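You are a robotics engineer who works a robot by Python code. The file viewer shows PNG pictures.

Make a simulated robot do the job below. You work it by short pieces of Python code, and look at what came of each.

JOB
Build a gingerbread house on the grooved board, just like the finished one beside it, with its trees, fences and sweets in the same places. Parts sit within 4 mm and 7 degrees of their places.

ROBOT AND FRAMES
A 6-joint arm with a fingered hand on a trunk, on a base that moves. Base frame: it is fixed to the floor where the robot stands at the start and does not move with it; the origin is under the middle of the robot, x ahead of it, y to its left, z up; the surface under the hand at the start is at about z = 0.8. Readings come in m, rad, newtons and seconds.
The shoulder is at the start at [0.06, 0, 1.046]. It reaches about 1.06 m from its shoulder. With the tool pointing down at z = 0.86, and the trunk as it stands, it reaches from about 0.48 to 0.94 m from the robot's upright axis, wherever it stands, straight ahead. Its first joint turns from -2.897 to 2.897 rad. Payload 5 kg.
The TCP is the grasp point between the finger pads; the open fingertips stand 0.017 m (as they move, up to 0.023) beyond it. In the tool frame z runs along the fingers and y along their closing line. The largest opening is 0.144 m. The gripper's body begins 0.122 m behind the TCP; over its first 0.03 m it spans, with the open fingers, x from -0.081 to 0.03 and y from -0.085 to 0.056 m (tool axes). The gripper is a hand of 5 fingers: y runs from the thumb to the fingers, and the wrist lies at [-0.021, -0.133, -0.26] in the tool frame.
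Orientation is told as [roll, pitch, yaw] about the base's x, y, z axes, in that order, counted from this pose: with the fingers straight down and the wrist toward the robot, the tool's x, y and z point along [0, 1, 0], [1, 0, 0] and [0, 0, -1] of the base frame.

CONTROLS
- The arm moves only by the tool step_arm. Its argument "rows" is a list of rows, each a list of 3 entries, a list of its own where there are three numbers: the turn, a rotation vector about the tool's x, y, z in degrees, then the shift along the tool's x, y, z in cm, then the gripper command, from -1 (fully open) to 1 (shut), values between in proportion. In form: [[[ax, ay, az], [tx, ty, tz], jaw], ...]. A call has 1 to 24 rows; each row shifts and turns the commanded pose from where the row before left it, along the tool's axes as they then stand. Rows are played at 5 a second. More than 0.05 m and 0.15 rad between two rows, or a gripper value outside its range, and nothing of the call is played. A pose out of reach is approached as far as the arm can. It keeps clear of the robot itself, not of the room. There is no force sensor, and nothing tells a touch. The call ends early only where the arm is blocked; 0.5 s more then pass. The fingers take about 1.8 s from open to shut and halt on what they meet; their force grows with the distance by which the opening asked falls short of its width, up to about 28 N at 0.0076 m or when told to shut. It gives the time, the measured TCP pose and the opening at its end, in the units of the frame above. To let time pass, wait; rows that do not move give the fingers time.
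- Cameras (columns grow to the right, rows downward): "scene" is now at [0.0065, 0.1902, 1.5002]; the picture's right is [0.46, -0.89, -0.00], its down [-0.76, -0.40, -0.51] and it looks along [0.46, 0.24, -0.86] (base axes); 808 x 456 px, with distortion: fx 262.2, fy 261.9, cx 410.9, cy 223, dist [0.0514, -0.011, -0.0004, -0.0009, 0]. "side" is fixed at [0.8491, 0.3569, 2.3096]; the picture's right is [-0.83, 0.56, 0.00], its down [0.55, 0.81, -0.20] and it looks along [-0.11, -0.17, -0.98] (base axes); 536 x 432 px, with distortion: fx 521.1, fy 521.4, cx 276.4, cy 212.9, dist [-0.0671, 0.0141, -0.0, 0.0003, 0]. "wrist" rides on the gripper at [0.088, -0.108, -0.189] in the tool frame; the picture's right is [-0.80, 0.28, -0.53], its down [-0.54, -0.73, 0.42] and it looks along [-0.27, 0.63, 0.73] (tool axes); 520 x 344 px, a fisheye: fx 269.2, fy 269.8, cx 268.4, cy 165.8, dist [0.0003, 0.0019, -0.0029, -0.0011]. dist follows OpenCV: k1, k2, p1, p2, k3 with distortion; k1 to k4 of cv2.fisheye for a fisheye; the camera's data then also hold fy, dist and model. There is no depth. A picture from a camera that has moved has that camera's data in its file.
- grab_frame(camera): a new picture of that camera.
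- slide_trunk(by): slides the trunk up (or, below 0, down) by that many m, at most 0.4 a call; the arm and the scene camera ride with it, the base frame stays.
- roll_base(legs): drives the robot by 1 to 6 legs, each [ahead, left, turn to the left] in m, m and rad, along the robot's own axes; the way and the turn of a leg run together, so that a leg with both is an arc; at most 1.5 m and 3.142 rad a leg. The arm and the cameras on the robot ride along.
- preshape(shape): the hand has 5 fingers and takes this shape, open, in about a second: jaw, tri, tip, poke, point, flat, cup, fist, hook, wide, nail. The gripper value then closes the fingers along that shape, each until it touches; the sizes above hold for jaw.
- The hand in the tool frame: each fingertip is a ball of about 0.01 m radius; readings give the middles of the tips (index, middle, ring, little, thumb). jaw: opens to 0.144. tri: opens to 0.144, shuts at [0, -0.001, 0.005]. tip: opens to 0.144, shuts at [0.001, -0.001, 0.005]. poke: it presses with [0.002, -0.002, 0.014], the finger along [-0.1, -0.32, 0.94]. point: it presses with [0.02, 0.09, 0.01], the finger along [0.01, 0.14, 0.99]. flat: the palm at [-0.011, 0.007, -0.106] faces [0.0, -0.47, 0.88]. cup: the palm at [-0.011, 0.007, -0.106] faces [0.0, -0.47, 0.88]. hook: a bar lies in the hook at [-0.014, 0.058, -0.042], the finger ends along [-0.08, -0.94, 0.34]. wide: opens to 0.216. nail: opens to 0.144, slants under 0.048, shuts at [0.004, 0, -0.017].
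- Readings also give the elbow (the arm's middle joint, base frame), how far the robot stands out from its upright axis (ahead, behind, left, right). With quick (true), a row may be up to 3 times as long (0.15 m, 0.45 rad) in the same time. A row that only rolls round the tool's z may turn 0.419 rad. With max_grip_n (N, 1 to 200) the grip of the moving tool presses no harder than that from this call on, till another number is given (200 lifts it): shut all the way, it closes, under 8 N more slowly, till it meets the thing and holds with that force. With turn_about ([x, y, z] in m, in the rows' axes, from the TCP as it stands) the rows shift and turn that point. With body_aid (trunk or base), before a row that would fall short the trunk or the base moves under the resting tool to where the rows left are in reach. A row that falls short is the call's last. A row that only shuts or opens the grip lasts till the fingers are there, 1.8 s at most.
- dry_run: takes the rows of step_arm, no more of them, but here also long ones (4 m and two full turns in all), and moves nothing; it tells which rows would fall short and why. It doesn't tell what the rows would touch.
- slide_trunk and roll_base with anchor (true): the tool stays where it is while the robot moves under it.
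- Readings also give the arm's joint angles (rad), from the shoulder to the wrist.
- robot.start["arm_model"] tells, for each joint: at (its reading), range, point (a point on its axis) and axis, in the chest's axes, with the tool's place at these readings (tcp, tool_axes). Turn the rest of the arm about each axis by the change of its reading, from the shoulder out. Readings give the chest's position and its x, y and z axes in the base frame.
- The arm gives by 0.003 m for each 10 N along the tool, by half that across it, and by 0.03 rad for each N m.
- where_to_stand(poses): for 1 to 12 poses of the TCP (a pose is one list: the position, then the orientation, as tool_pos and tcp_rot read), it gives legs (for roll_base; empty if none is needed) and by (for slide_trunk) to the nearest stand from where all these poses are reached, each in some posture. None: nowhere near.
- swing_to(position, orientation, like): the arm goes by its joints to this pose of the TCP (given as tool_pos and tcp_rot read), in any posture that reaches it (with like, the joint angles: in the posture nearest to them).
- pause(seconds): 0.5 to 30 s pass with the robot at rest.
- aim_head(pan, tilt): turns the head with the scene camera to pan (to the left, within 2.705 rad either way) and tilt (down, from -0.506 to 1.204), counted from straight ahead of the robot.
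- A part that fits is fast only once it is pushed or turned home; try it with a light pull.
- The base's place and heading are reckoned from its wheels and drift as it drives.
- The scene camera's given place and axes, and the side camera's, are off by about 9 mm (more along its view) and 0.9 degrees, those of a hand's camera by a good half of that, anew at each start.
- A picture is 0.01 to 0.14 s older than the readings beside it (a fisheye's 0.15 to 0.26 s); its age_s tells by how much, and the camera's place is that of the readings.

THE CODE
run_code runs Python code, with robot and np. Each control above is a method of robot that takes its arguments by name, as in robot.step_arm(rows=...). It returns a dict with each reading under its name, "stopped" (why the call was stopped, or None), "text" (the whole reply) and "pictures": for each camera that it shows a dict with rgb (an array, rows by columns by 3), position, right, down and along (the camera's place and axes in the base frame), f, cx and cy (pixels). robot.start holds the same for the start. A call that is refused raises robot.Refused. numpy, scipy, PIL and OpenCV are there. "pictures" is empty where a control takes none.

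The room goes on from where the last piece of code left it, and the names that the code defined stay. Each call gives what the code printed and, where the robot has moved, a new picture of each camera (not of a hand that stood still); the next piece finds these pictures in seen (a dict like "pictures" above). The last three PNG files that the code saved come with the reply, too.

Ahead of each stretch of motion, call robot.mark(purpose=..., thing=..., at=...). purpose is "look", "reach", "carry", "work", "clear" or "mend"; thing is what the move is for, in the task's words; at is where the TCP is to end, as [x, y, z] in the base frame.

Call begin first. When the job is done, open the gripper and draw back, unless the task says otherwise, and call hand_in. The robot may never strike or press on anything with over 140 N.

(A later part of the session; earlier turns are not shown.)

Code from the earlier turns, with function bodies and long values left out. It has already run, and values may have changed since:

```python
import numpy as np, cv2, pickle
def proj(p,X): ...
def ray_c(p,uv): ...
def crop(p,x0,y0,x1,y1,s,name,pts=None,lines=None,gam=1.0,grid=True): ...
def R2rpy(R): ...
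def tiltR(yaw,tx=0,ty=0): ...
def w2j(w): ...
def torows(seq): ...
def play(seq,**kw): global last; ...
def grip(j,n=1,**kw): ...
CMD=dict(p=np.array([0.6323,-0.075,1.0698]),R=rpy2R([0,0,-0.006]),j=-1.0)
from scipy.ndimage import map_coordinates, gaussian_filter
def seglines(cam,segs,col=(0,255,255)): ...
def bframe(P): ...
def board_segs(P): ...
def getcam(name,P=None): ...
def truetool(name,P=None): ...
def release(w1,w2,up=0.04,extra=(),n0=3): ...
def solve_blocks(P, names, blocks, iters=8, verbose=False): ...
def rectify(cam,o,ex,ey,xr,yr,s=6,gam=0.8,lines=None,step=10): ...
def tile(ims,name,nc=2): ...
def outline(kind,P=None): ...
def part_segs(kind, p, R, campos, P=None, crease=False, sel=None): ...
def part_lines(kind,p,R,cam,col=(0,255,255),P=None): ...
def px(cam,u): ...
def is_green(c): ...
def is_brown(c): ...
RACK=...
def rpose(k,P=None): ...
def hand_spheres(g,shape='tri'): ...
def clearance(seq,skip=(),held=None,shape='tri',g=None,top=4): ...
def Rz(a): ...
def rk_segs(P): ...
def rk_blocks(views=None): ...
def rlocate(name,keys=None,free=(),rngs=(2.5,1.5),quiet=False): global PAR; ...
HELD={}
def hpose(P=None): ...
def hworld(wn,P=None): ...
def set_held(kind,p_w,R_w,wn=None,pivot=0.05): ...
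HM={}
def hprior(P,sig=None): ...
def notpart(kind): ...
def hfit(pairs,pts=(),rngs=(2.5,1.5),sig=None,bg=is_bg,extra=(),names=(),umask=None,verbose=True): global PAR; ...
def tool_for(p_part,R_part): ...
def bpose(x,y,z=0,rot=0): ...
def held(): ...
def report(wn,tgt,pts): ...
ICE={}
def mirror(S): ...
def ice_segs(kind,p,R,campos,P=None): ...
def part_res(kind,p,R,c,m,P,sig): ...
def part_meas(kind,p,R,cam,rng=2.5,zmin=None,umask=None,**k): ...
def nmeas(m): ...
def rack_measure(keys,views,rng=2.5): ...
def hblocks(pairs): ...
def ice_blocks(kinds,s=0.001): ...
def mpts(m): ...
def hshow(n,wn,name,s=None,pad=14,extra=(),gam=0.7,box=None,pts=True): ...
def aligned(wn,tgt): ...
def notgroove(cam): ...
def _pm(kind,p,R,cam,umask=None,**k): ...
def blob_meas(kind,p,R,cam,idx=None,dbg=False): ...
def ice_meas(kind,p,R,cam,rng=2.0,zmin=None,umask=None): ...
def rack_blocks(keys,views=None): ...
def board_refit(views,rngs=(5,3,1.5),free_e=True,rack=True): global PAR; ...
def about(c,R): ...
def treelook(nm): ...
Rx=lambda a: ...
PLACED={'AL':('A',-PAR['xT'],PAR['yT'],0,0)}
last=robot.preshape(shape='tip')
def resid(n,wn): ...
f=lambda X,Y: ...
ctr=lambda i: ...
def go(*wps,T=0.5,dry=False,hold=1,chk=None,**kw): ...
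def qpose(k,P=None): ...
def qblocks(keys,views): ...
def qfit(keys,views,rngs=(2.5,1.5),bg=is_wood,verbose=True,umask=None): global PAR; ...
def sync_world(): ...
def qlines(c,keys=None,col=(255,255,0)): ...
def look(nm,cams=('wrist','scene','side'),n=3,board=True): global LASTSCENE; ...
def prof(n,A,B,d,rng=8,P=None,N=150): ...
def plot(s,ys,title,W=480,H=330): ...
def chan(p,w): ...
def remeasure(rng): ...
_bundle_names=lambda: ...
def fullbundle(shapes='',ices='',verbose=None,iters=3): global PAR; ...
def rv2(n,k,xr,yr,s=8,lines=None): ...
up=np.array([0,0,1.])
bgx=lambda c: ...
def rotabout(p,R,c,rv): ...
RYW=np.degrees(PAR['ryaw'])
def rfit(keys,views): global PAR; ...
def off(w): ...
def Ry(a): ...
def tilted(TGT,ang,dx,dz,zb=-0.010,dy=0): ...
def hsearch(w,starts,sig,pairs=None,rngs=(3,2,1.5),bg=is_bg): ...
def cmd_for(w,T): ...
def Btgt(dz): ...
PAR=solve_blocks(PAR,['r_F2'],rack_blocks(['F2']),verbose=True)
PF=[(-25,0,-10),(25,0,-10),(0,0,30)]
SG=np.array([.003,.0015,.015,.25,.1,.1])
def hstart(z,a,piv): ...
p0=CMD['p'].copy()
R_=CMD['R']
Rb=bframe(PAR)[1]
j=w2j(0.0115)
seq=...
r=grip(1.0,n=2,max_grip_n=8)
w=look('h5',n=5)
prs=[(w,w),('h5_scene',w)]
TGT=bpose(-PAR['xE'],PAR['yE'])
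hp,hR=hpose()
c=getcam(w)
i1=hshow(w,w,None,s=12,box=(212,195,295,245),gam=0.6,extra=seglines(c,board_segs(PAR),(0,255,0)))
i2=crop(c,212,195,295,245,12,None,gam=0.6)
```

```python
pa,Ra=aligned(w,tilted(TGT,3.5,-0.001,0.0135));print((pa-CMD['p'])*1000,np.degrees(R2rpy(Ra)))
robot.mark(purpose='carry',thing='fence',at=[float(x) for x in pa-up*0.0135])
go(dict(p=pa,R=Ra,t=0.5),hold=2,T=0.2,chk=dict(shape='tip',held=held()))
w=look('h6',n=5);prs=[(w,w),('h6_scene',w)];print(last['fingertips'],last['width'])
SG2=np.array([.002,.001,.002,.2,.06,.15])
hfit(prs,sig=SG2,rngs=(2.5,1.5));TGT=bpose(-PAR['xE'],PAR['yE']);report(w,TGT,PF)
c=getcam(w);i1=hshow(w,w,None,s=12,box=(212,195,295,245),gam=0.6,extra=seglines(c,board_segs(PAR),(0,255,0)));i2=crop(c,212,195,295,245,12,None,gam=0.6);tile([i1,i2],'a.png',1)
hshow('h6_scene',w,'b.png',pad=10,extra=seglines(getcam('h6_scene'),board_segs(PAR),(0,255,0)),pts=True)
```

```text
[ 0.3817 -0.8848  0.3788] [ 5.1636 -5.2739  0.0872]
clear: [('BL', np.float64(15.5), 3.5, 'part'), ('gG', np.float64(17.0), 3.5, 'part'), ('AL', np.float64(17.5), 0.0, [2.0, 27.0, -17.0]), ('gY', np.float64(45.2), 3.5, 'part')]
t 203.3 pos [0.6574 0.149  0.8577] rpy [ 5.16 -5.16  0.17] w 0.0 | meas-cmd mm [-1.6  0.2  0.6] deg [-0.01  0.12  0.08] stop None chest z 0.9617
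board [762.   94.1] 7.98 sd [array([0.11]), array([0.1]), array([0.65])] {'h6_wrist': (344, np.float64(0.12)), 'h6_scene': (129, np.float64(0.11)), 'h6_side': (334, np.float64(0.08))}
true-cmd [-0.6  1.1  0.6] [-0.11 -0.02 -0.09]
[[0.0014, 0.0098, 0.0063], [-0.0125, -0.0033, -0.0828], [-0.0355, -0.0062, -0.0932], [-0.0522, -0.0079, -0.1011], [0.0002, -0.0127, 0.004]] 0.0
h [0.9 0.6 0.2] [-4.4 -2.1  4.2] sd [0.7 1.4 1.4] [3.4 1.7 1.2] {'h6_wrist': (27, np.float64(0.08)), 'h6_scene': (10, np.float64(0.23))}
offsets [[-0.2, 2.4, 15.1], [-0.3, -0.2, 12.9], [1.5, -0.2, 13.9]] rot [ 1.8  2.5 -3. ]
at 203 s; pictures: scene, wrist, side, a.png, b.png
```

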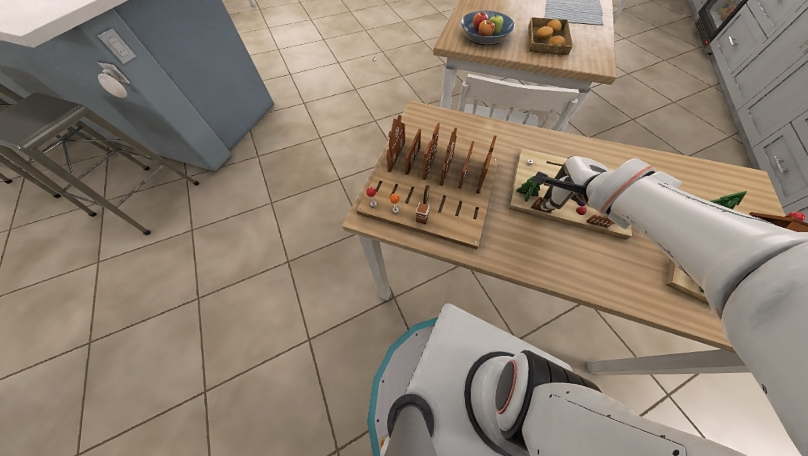

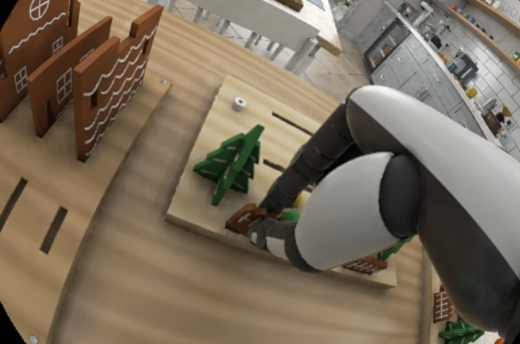

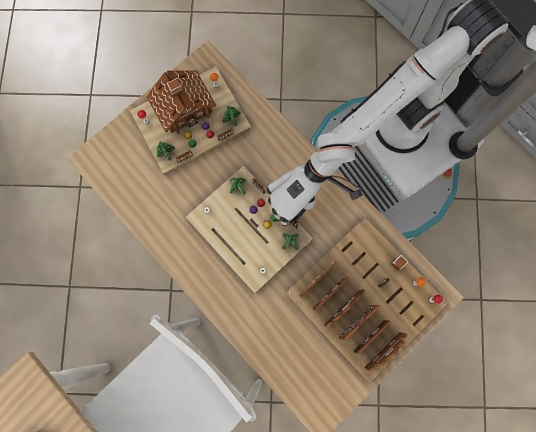

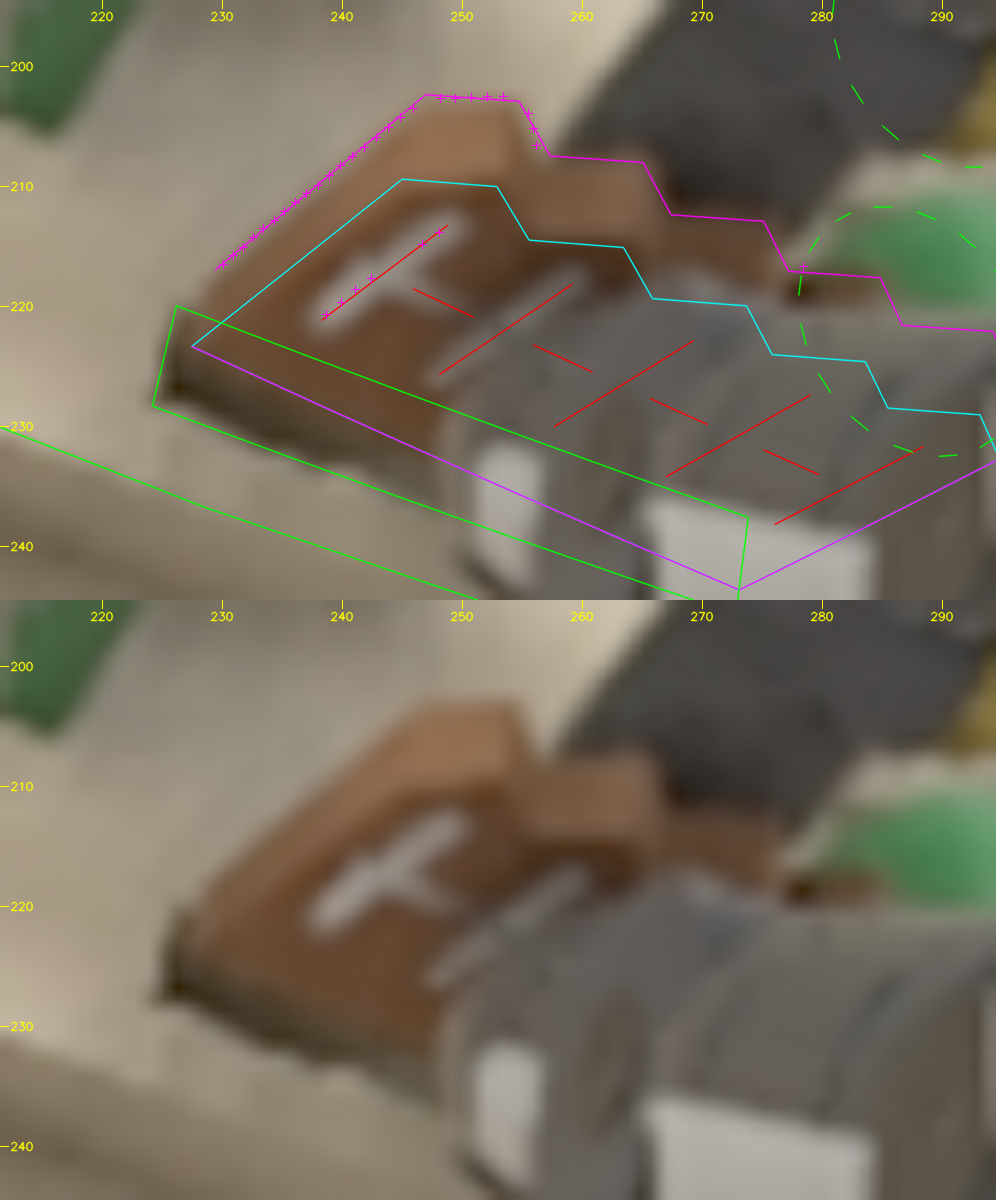

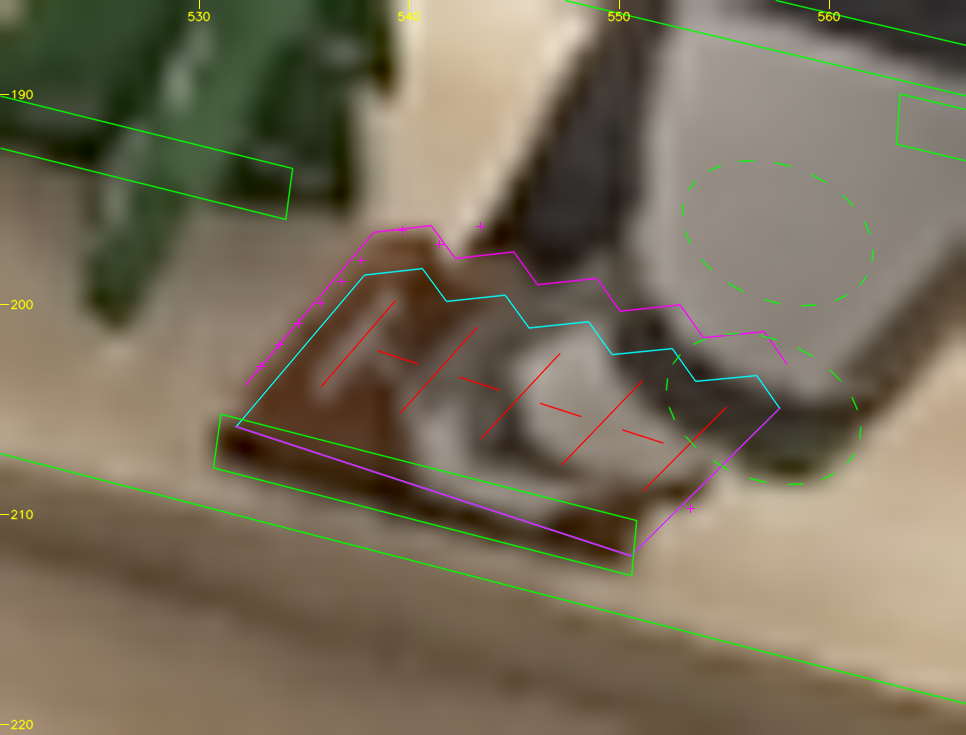

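```python
def lin(cam):
    if 'lin' not in cam['cache']: cam['cache']['lin']=(np.clip(cam['rgb'].astype(np.float32),0,255)/255)**2.2
    return cam['cache']['lin']
def is_darkwood(c): return 1.0<c[0]/c[1]<1.33 and c[1]/c[2]>1.13
def chroma_meas(kind,p,R,cam,ids=None,rng=1.75,umask=None,bg=is_darkwood,zmin=None,step=1.2):
    segs=part_segs(kind,p,R,cam['position']);L_=lin(cam);im=L_[...,0]-1.55*L_[...,1] if kind not in 'AB' else L_[...,1]-L_[...,0]
    isp=is_green if kind in 'AB' else is_brown;H,W=im.shape;out=[];ss=np.arange(-rng-1.5,rng+1.51,0.25)
    for i,(A,B,O,pol) in enumerate(segs):
        if ids is not None and i not in ids: continue
        ab=proj(cam,[A,B]);L=np.linalg.norm(ab[1]-ab[0])
        if L<4: continue
        for t in np.linspace(2/L,1-2/L,max(1,int((L-4)/step)+1)):
            X=A+t*(B-A);u=proj(cam,X)[0];tg=proj(cam,X+1e-3*(B-A))[0]-u;tg/=np.linalg.norm(tg);nr=np.array([-tg[1],tg[0]]);nr*=np.sign(nr@(proj(cam,X+(O-(A+B)/2)*1e-2)[0]-u))
            if u.min()<6 or u[0]>W-7 or u[1]>H-7 or (umask is not None and not umask(u)) or (zmin is not None and (R.T@(X-p))[2]<zmin): continue
            pr=sum(map_coordinates(im,[(u+o*tg+ss[:,None]*nr)[:,1],(u+o*tg+ss[:,None]*nr)[:,0]],order=1) for o in (-1,0,1))/3
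            g=-(pr[6:]-pr[:-6]);s2=ss[3:-3];j=np.argmax(g)
            if j<2 or j>len(g)-3 or g[j]<0.4*max(pr[0],1e-3) or pr[0]<=0: continue
            a,b=max(0,j-5),j+6;ww=np.clip(g[a:b]-0.6*g[j],0,None);s=(ww*s2[a:b]).sum()/ww.sum();q=u+s*nr
            if isp(px(cam,q-2*nr)) and bg(px(cam,q+2*nr)): out.append((i,*q,*nr,g[j]))
    M=np.array(out).reshape(-1,6)
    return dict(i=M[:,0].astype(int),uv=M[:,1:3],n=M[:,3:5],g=M[:,5],rc=ray_c(cam,M[:,1:3]),rn=ray_c(cam,M[:,1:3]+M[:,3:5])-ray_c(cam,M[:,1:3]))
def addmeas(m,m2):
    keep=np.array([not ((m['i']==i)&(np.linalg.norm(m['uv']-u,axis=1)<1.0)).any() for i,u in zip(m2['i'],m2['uv'])],bool)
    for k in ('i','uv','n','g','rc','rn'): m[k]=np.concatenate([m[k],m2[k][keep]])
def hfit2(pairs,sig,ids,umask=None,rngs=(2,1.5),**k):
    global PAR
    hfit(pairs,sig=sig,rngs=rngs,verbose=False,**k)
    for n,wn in pairs:
        if 'wrist' in n: addmeas(HM[n],chroma_meas(HELD['kind'],*hworld(wn),getcam(n),ids=ids,umask=umask))
    PAR=solve_blocks(PAR,['h'],hblocks(pairs)+[(['h'],lambda P:hprior(P,sig),None)])
    print('h',(1000*hprior(PAR,np.ones(6))[:3]).round(1),np.degrees(PAR['h'][3:]).round(1),'sd',solve_blocks.sd['h'][:3].round(1),np.degrees(solve_blocks.sd['h'][3:]/1000).round(1),{n:nmeas(HM[n]) for n,wn in pairs})
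um=lambda u:u[0]<246
hfit2([(w,w),('h6_scene',w)],SG2,[13],um);resid(w,w);report(w,TGT,PF)
hfit2([(w,w),('h6_scene',w),('h5_wrist','h5_wrist'),('h5_scene','h5_wrist')],SG2,[13],um);resid(w,w);resid('h5_wrist','h5_wrist');report(w,TGT,PF)
hshow(w,w,'a.png',s=12,box=(212,195,295,245),gam=0.6,extra=seglines(c,board_segs(PAR),(0,255,0)))
```

```text
h [0.9 0.5 0.1] [-4.6 -2.   3.8] sd [0.4 0.6 1.2] [0.6 0.6 1.2] {'h6_wrist': 39, 'h6_scene': 10}
{4: (1, 0.75), 10: (3, -0.08), 11: (5, 0.03), 12: (17, -0.04), 13: (7, -0.04)}
offsets [[-0.2, 2.4, 15.0], [-0.4, -0.6, 12.6], [1.6, -0.2, 13.7]] rot [ 1.5  2.7 -3.4]
h [0.8 0.9 0.3] [-6.  -0.9  6.4] sd [0.4 0.5 1.2] [0.4 0.5 0.5] {'h6_wrist': 35, 'h6_scene': 11, 'h5_wrist': 44, 'h5_scene': 8}
{10: (3, -0.19), 11: (5, 0.18), 12: (18, 0.09), 13: (4, -0.79)}
{4: (5, 0.04), 10: (2, 0.08), 11: (5, -0.04), 12: (11, -0.32), 13: (15, 0.07)}
offsets [[-0.9, 0.9, 15.7], [-1.0, 0.3, 12.5], [1.7, 0.4, 14.0]] rot [ 0.3  3.7 -0.7]
at 203 s; pictures: a.png
```

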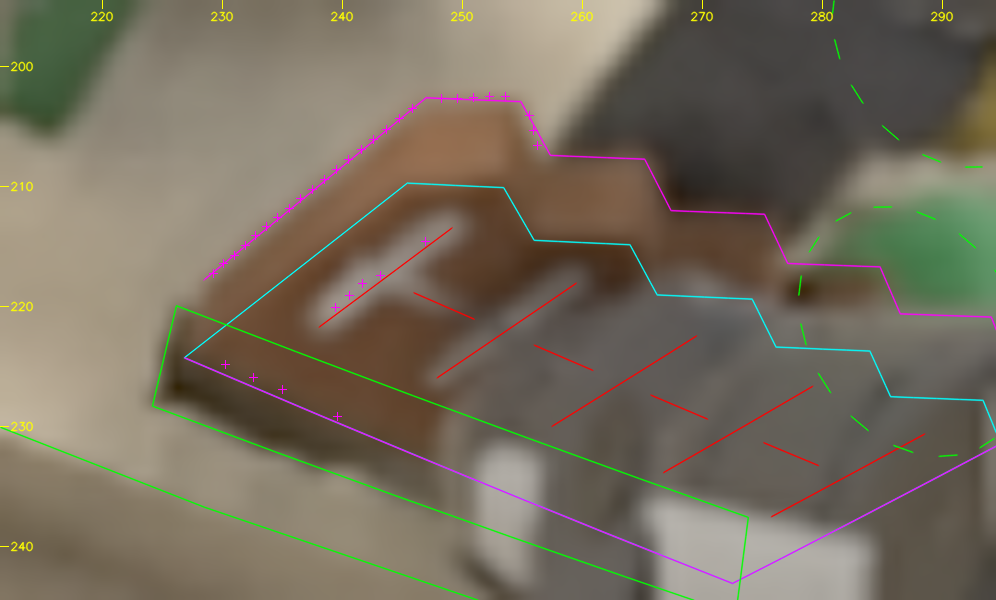

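```python
T_=(TGT[0],TGT[1]@Rz(0.9))
a1=aligned(w,tilted(T_,3.7,-0.0007,0.0095,dy=-0.0002));a2=aligned(w,tilted(T_,3.7,0.0011,0.0088,dy=-0.0002));a3=aligned(w,tilted(T_,2.5,0.0009,0.005,dy=-0.0002))
for a in (a1,a2,a3): print(((a[0]-CMD['p'])*1000).round(1))
go(dict(p=a1[0],R=a1[1],t=0.4),dict(p=a2[0],R=a2[1],t=0.3),dict(p=a3[0],R=a3[1],t=0.4),hold=2,T=0.1)
w=look('h7',n=4);prs=[(w,w),('h7_scene',w)];print(last['fingertips'],last['width'])
hfit(prs,sig=SG2,rngs=(2.5,1.5),umask=lambda u:u[1]<219);TGT=bpose(-PAR['xE'],PAR['yE']);report(w,TGT,PF)
c=getcam(w);i1=hshow(w,w,None,s=12,box=(212,195,295,245),gam=0.6,extra=seglines(c,board_segs(PAR),(0,255,0)));i2=crop(c,212,195,295,245,12,None,gam=0.6);tile([i1,i2],'a.png',1)
```

```text
[-0.6 -0.3 -4.6]
[-0.3 -2.1 -5.3]
[-0.5 -1.2 -9.1]
t 205.0 pos [0.6583 0.148  0.849 ] rpy [ 4.07 -5.21  1.78] w 0.0 | meas-cmd mm [-0.3  0.4  0.9] deg [ 0.12 -0.07 -0.01] stop None chest z 0.9617
board [762.  94.] 7.98 sd [array([0.11]), array([0.1]), array([0.63])] {'h7_wrist': (335, np.float64(0.11)), 'h7_scene': (124, np.float64(0.1)), 'h7_side': (333, np.float64(0.08))}
true-cmd [-0.3  1.1  1. ] [ 0.13 -0.03  0.01]
[[0.0014, 0.0098, 0.0063], [-0.0125, -0.0033, -0.0828], [-0.0355, -0.0062, -0.0932], [-0.0522, -0.0079, -0.1011], [0.0015, -0.0135, 0.0042]] 0.0
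h [0.4 0.3 0.5] [-7.2 -0.5  5.4] sd [0.9 1.7 1.4] [4.  2.1 1.4] {'h7_wrist': (23, np.float64(0.07)), 'h7_scene': (8, np.float64(0.14))}
offsets [[0.1, -1.1, 6.9], [0.0, -1.2, 4.1], [2.3, -0.3, 5.4]] rot [-1.2  3.3  0. ]
at 205 s; pictures: scene, wrist, side, a.png
```

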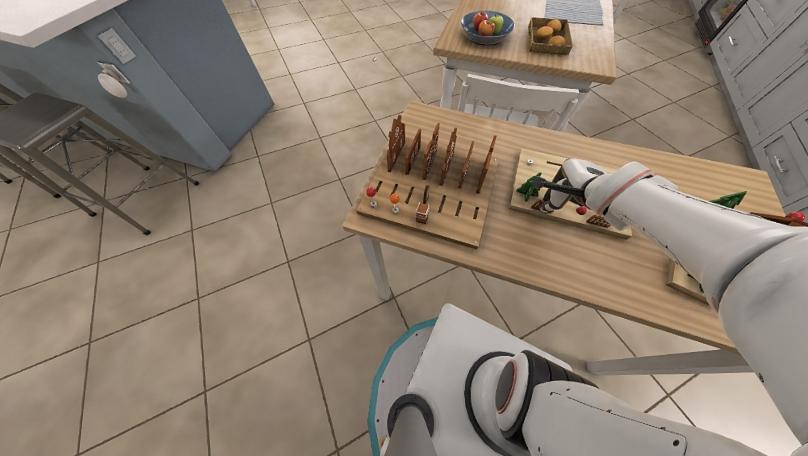

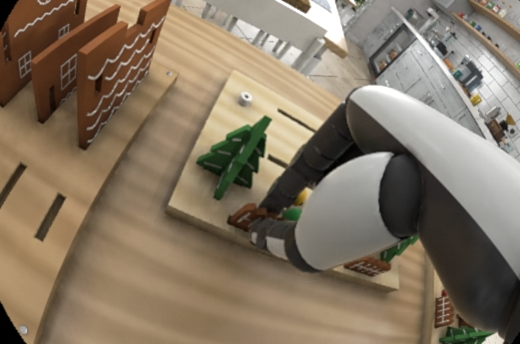

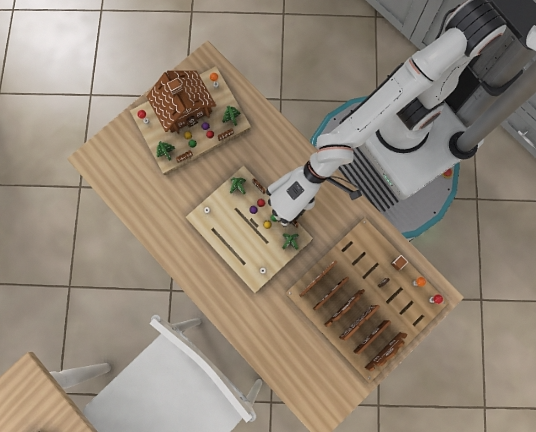

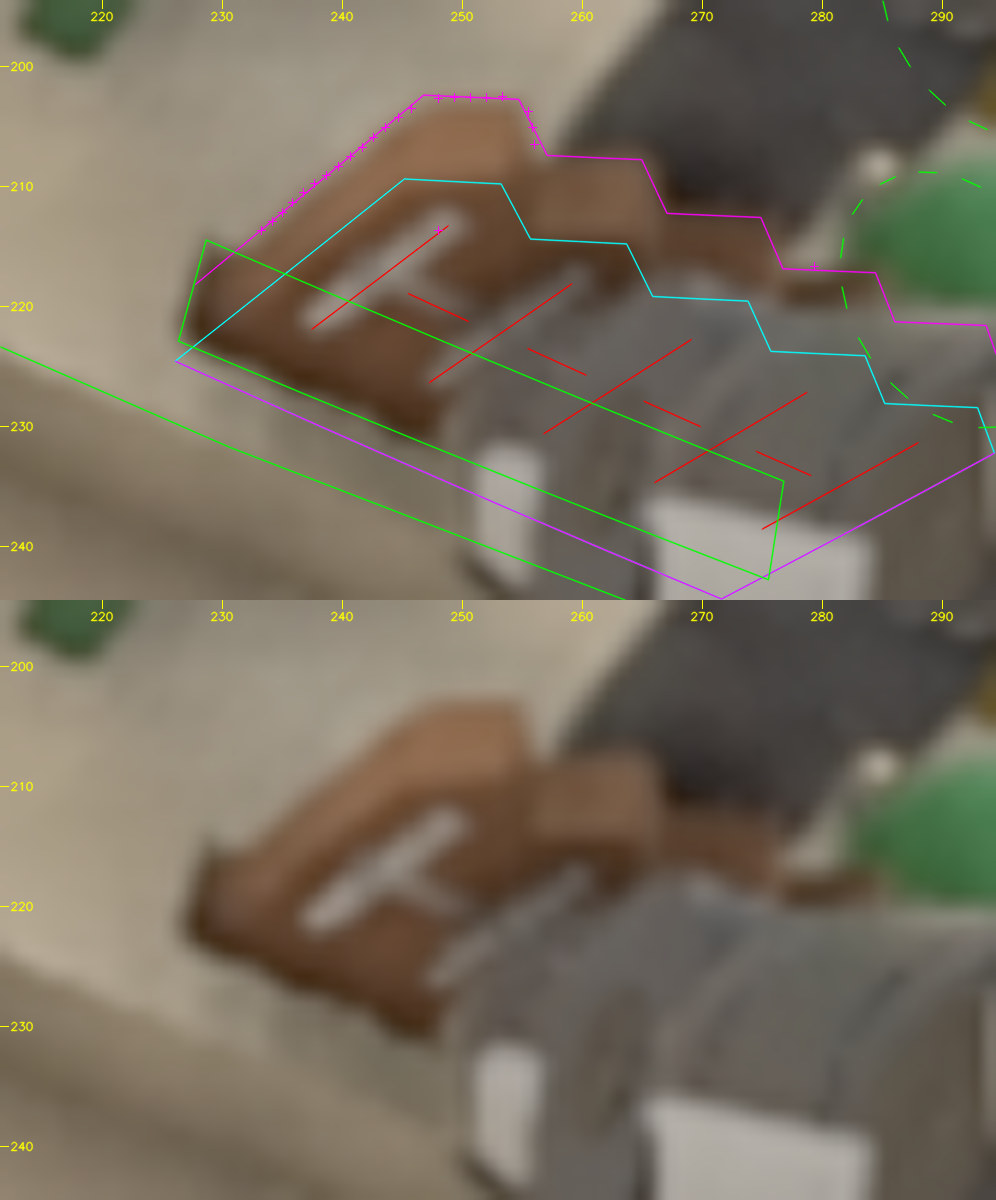

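```python
pa,Ra=aligned(w,tilted(TGT,0.5,0.0,0.0002,dy=-0.0006));print((pa-CMD['p'])*1000)
go(dict(p=pa,R=Ra,t=0.45),hold=0,T=0.1)
PLACED['FL']=('F',-PAR['xE'],PAR['yE'],0,0);sync_world()
robot.mark(purpose='clear',thing='fence',at=[float(x) for x in CMD['p']+up*0.04])
seq=release(0.005,0.017,up=0.04);print(clearance(seq,shape='tip',skip=('FL',)))
play(seq)
w=look('h8')
qfit(['FL','FR'],[w,'h8_scene'])
c=getcam(w);crop(c,170,170,330,300,7,'a.png',lines=qlines(c,['FL'])+seglines(c,board_segs(PAR),(0,255,0)),gam=0.7)
```

```text
[-0.3955  1.6487 -5.2998]
t 206.0 pos [0.6567 0.1504 0.8426] rpy [ 1.38 -6.93  2.06] w 0.0 | meas-cmd mm [-1.5  1.2 -0.2] deg [ 0.08 -0.3   0.03] stop None chest z 0.9617
{'n': 8, 'err': np.float64(0.0), 'sv': np.float64(0.014), 'dq': np.float64(0.05), 'q': array([-0.06, -0.31,  0.  ,  2.44, -0.04,  0.29, -0.07])}
clear: [('AL', np.float64(17.2), 2.5, [2.0, 35.0, -24.0]), ('gG', np.float64(23.0), 2.5, [2.0, 18.0, 5.0]), ('BL', np.float64(25.7), 0.5, [10.0, 39.0, -70.0]), ('gY', np.float64(37.6), 2.5, [2.0, 24.0, -6.0])]
0.017208811763877143
t 209.0 pos [0.6569 0.1492 0.8828] rpy [ 1.32 -6.93  2.06] w 0.018 | meas-cmd mm [-1.3 -0.   0. ] deg [ 0.03 -0.3   0.02] stop None chest z 0.9617
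board [762.   94.1] 8.01 sd [array([0.11]), array([0.11]), array([0.7])] {'h8_wrist': (312, np.float64(0.1)), 'h8_scene': (128, np.float64(0.1)), 'h8_side': (334, np.float64(0.08))}
true-cmd [-0.5  0.6 -0.7] [-0.08 -0.24  0.06]
FL [1.  0.3 0.1] [-0.9  0.   0.2] sd [0.2 0.5 0.4] [1.1 0.2 0.7] {'h8_wrist': 32, 'h8_scene': 11}
FR [ 0.4 -0.2  0.1] [ 0.8 -0.  -0.2] sd [0.6 0.6 0.4] [1.6 0.2 0.7] {'h8_wrist': 4, 'h8_scene': 10}
at 209 s; pictures: scene, wrist, side, a.png
```

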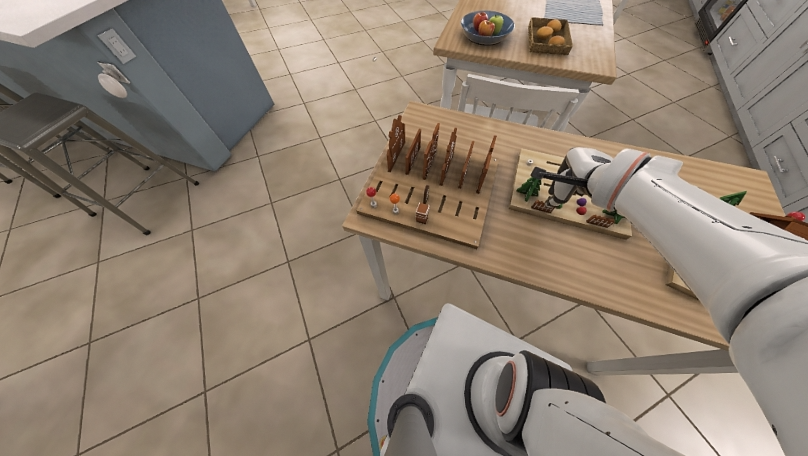

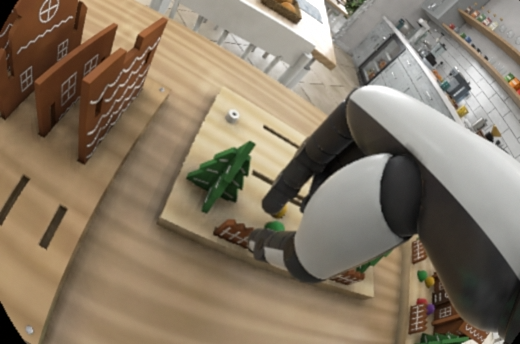

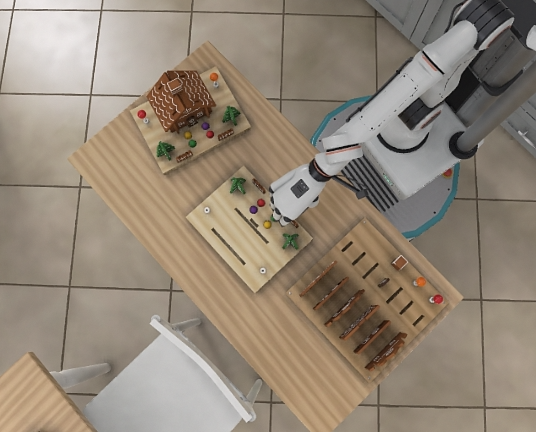

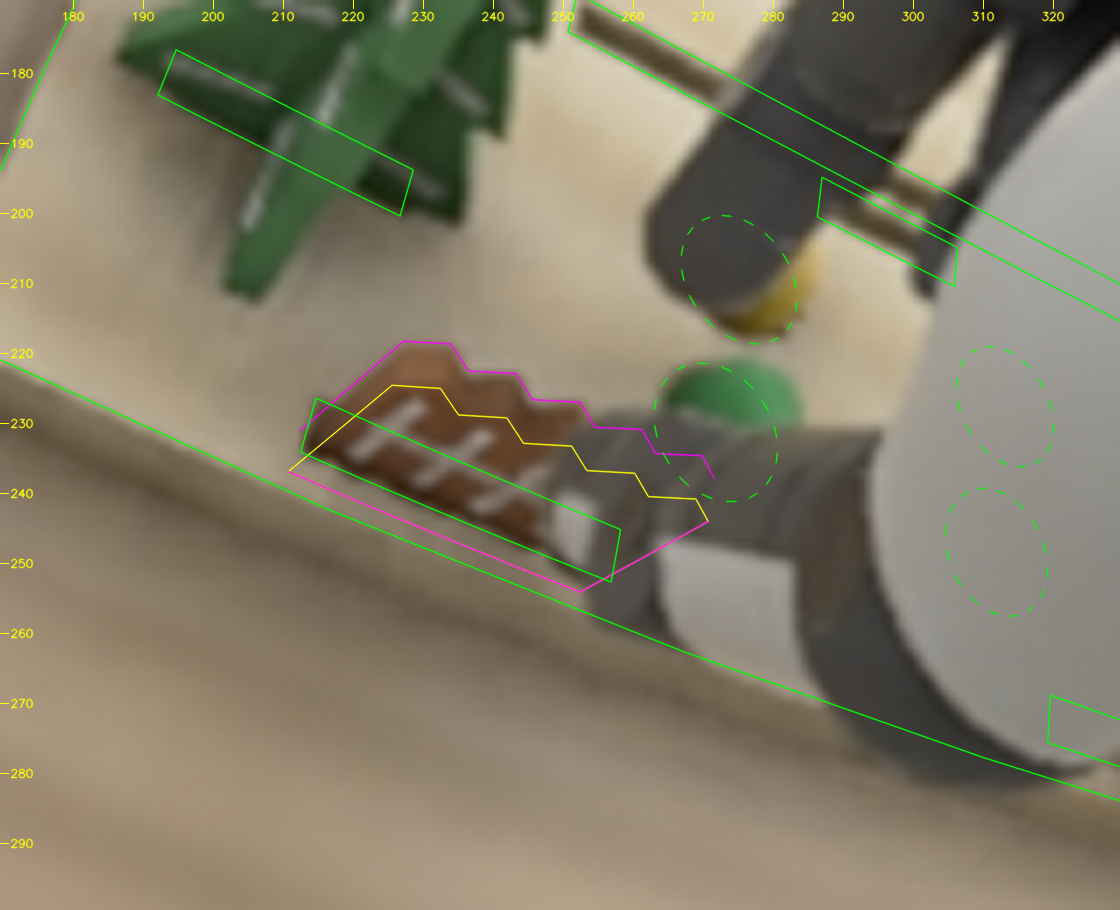

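```python
PAR=solve_blocks(PAR,['r_Dr'],rack_blocks(['Dr']),verbose=True);sync_world();print(PAR['sh_D']*1000)
pT,RT=rpose('Dr');Rg=tiltR(RYW+90);pg=pT+up*0.041+Rg@np.array([0,0.0012,0])
p0=CMD['p'].copy()
wps=[dict(p=p0+[-0.012,0.01,0.02],R=tiltR(15,2,0)),dict(p=[0.595,0.29,0.925],R=tiltR(65)),dict(p=pg+up*0.06+[0,-0.02,0],R=Rg),dict(p=pg+up*0.04,v=0.1)]
seq=go(*wps,dry=True,chk=dict(shape='tip'))
print(robot.dry_run(rows=torows(seq))['text'][:400])
```

```text
r_Dr [-0.25  0.61  0.67 12.8  -0.55 -1.84] +- [0.08 0.16 0.24 3.69 2.66 5.61]
[ 14.9596 -10.0002  14.7065  35.9823  13.0554  43.1722   7.8335  48.9173   0.0137  51.0138]
clear: [('Dr', np.float64(17.3), 16.5, [0.0, -19.0, 5.0]), ('BL', np.float64(19.3), 3.0, [2.0, 31.0, -17.0]), ('FL', np.float64(20.8), 0.0, [0.0, -19.0, 5.0]), ('R1', np.float64(21.7), 9.0, [2.0, 28.0, -12.0])]
{'n': 17, 'err': np.float64(0.0), 'sv': np.float64(0.03), 'dq': np.float64(0.21), 'q': array([-0.52,  0.07,  0.  ,  1.97,  0.43,  1.15, -1.9 ])}
every row is in reach
fingertips at the last pose, as now bent (base frame): [[0.545, 0.467, 0.896], [0.561, 0.445, 0.969], [0.584, 0.444, 0.981], [0.6, 0.445, 0.99], [0.551, 0.429, 0.898]]
at 209 s; pictures: scene, wrist, side
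```

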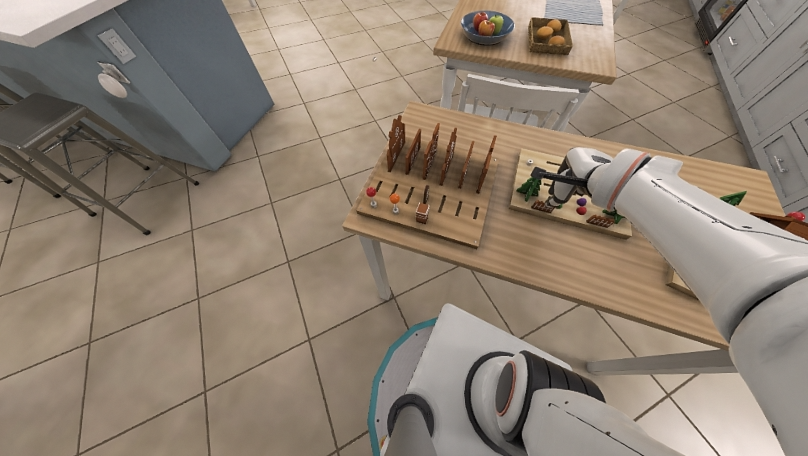

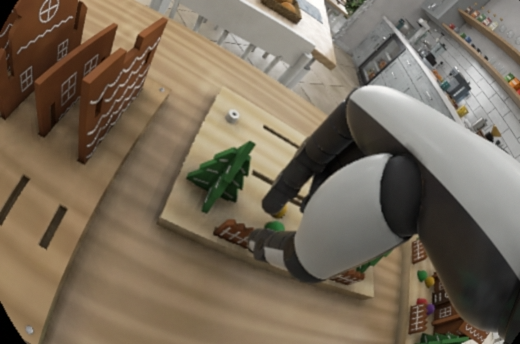

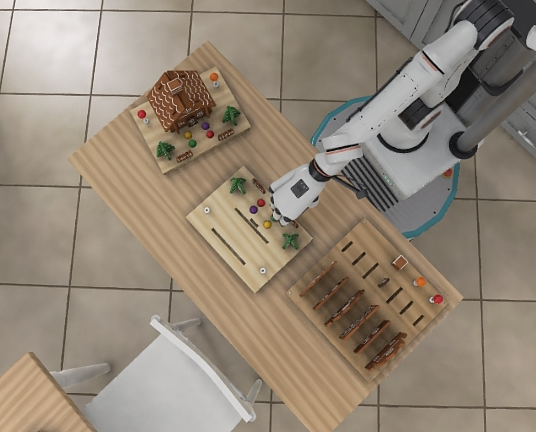

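```python
robot.mark(purpose='reach',thing='door',at=[float(x) for x in pg])
wps[0]=dict(p=p0+[-0.008,0.005,0.028],R=tiltR(14,2,0),t=0.7)
go(*wps,hold=2,chk=dict(shape='tip'))
w=look('d0',board=False);rack_measure(['Dr'],[w],2);PAR=solve_blocks(PAR,['r_Dr'],rack_blocks(['Dr']),verbose=True)
c=getcam(w);crop(c,130,100,400,320,4,'a.png',lines=sum([part_lines(RACK[k][0],*rpose(k),c) for k in ('Dr',)],[]),gam=0.8)
ims=[]
for n in ('d0_wrist','f0_wrist','f1_wrist'):
    p,R=rpose('Dr');ims.append(rectify(getcam(n),p-R[:,1]*0.0035,R[:,0],R[:,2],(-25,25),(-15,60),s=8,lines=[outline('D')[0]*1000],step=5))
tile(ims,'b.png',3)
```

```text
clear: [('Dr', np.float64(17.3), 18.5, [0.0, -19.0, 5.0]), ('FL', np.float64(20.3), 0.0, [0.0, -19.0, 5.0]), ('R1', np.float64(22.3), 10.5, [2.0, 31.0, -17.0]), ('BL', np.float64(22.8), 5.0, [2.0, 31.0, -17.0])]
t 213.8 pos [0.5479 0.4498 0.8999] rpy [-0.17  0.11 98.43] w 0.018 | meas-cmd mm [-2.   1.  -1.2] deg [-0.09 -0.19  0.26] stop None chest z 0.9607
true-cmd [-1.2  1.3 -1.3] [-0.07 -0.2   0.29]
  r_Dr [-0.25  0.59  0.73 12.31 -0.61 -1.41] +- [0.08 0.15 0.22 3.54 2.63 5.3 ]
at 214 s; pictures: scene, wrist, side, a.png, b.png
```

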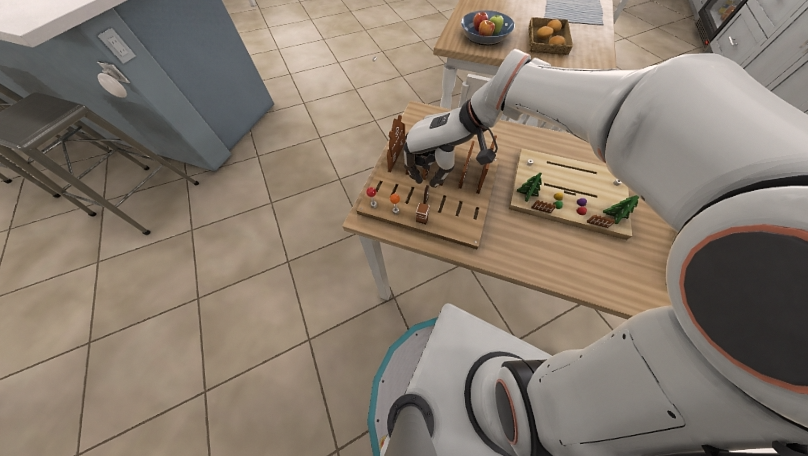

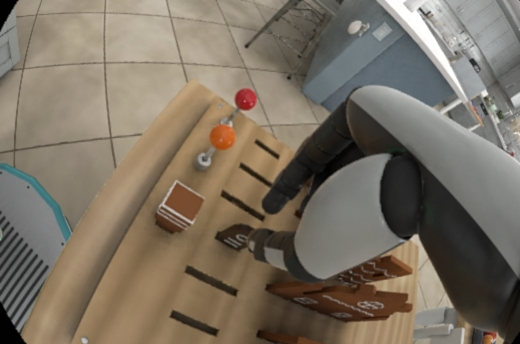

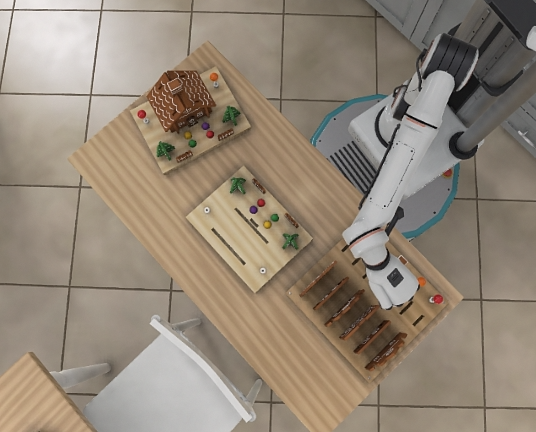

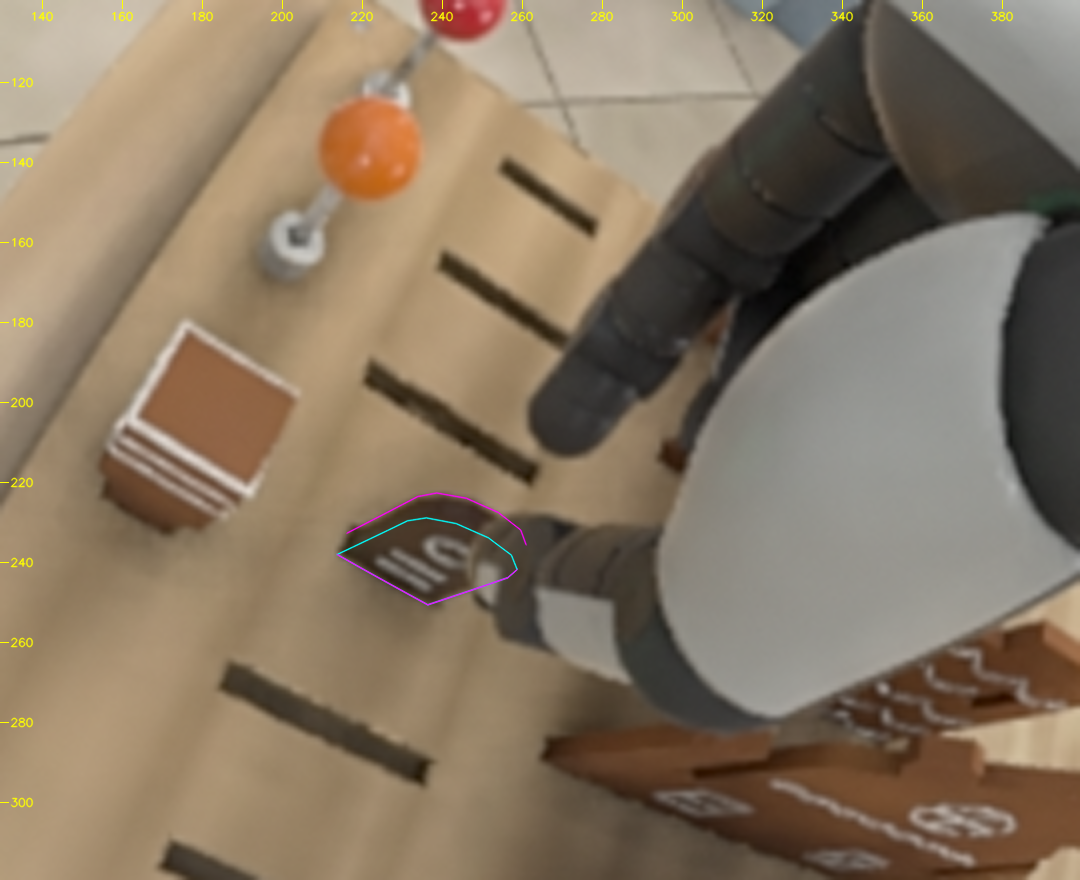

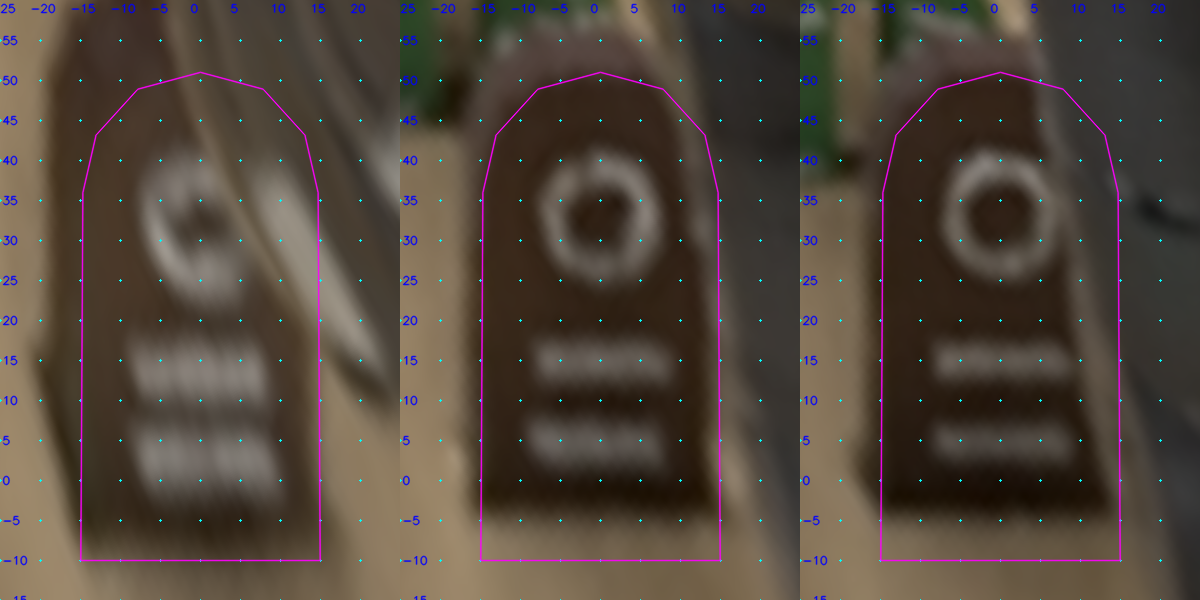

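```python
PAR['r_Dr'][2]=0.0;PAR['sh_D']=np.array([15,-10,15,36.5,13.05,43.8,7.8,49.5,0.01,51.6])*1e-3
ICE['D']=lambda P:np.array([[-6,15.6,6,15.6],[-6,5.6,6,5.6]])*1e-3
pT,RT=rpose('Dr');pg=pT+up*0.043+Rg@np.array([-0.0007,0.0008,0])-off(w)*[1,1,0]
go(dict(p=pg,R=Rg,v=0.07),chk=dict(shape='tip',skip=('Dr',)),hold=0)
r=grip(1.0,n=2,max_grip_n=8);print(r['fingertips'])
w=look('d1',cams=('wrist',),board=False)
set_held('D',pT,RT,wn=w,pivot=0.038);print(hpose()[0])
hfit([(w,w)],sig=np.array([.001,.001,.0003,.04,.02,.04]))
hshow(w,w,'a.png',pad=25)
```

```text
clear: [('R2', np.float64(11.9), 5.5, [-58.0, 5.0, -70.0]), ('G1', np.float64(23.3), 5.5, [-55.0, -12.0, -78.0]), ('chim', np.float64(41.9), 4.0, [0.0, -27.0, -6.0]), ('lolO', np.float64(50.3), 5.5, [2.0, 38.0, -31.0])]
t 215.3 pos [0.5506 0.4466 0.8652] rpy [-0.4   0.   98.38] w 0.018 | meas-cmd mm [-1.3 -0.5  2.8] deg [ 0.06 -0.4   0.2 ] stop None chest z 0.9608
t 216.6 pos [0.5523 0.447  0.8643] rpy [-0.52  0.   98.38] w 0.006 | meas-cmd mm [ 0.4 -0.1  1.9] deg [ 0.07 -0.51  0.2 ] stop None chest z 0.9606
[[0.002, 0.0113, 0.0065], [-0.0121, -0.0057, -0.0732], [-0.0343, -0.0102, -0.0839], [-0.0513, -0.0106, -0.0934], [0.0001, -0.0135, 0.0029]]
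true-cmd [-0.6 -0.1  1.6] [ 0.1  -0.39  0.29]
[0.0014 0.0007 0.0446]
h [0.7 0.3 0.1] [ 0.3  0.6 -1.5] sd [0.3 0.3 0.3] [0.5 0.5 1.5] {'d1_wrist': (35, np.float64(0.26))}
at 217 s; pictures: scene, wrist, side, a.png
```

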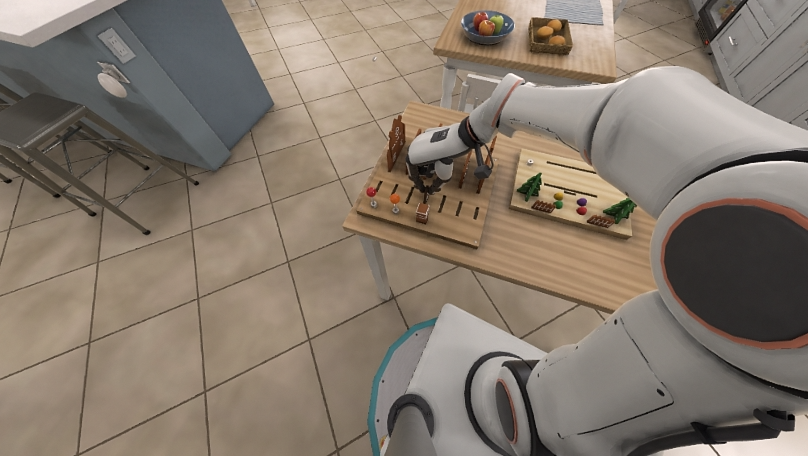

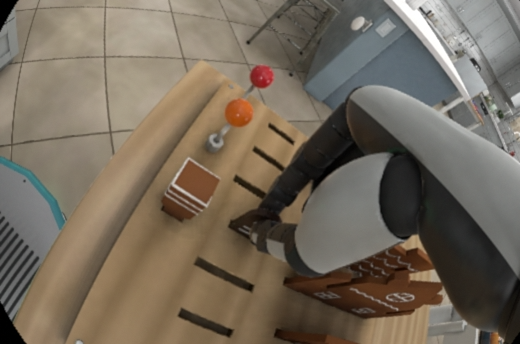

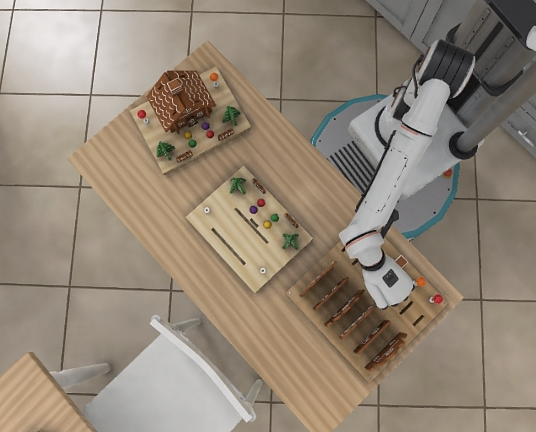

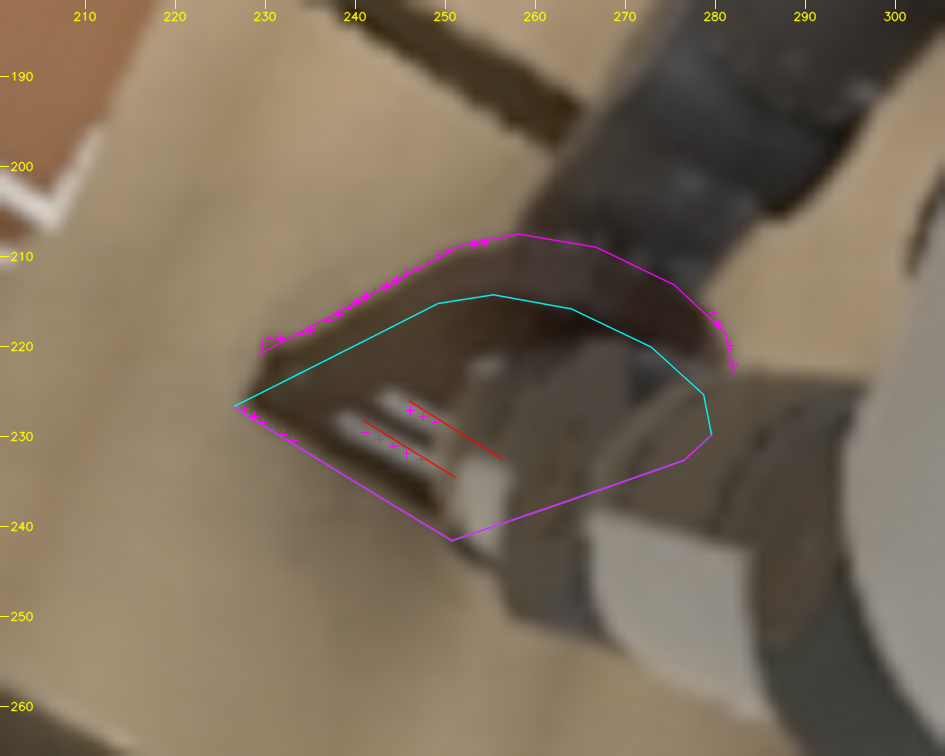

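```python
w2=look('d1b',board=False)
print(last['width'])
c=getcam('d1b_scene');p,R=truetool(w2);S=hand_spheres(0.012,'tip');X=S[:,:3]@R.T+p
def sphl(c,X,r):
    out=[]
    for x,rr in zip(X,r):
        v=x-c['position'];v/=np.linalg.norm(v);a=np.cross(v,[0,0,1.]);a/=np.linalg.norm(a);b=np.cross(v,a);t=np.linspace(0,2*np.pi,17)
        out.append((proj(c,x+rr*(np.cos(t)[:,None]*a+np.sin(t)[:,None]*b)),(255,128,0)))
    return out
sel=S[:,0]<-0.03
L=sum([part_lines(RACK[k][0],*rpose(k),c) for k in ('R2','G1')],[])
tile([crop(c,395,115,475,205,9,None,gam=0.7),crop(c,395,115,475,205,9,None,gam=0.7,lines=L+sphl(c,X[sel],S[sel,3]))],'a.png')
c=getcam('d1b_side');L=sum([part_lines(RACK[k][0],*rpose(k),c) for k in ('R2','G1')],[])
tile([crop(c,335,250,425,345,8,None,gam=0.8),crop(c,335,250,425,345,8,None,gam=0.8,lines=L+sphl(c,X[sel],S[sel,3]))],'b.png')
c=getcam(w2);crop(c,260,220,460,344,5,'c.png',gam=0.7,lines=sum([part_lines(RACK[k][0],*rpose(k),c) for k in ('R2','G1')],[]))
```

```text
true-cmd [-0.6 -0.1  1.6] [ 0.1  -0.39  0.3 ]
0.006
at 217 s; pictures: a.png, b.png, c.png
```

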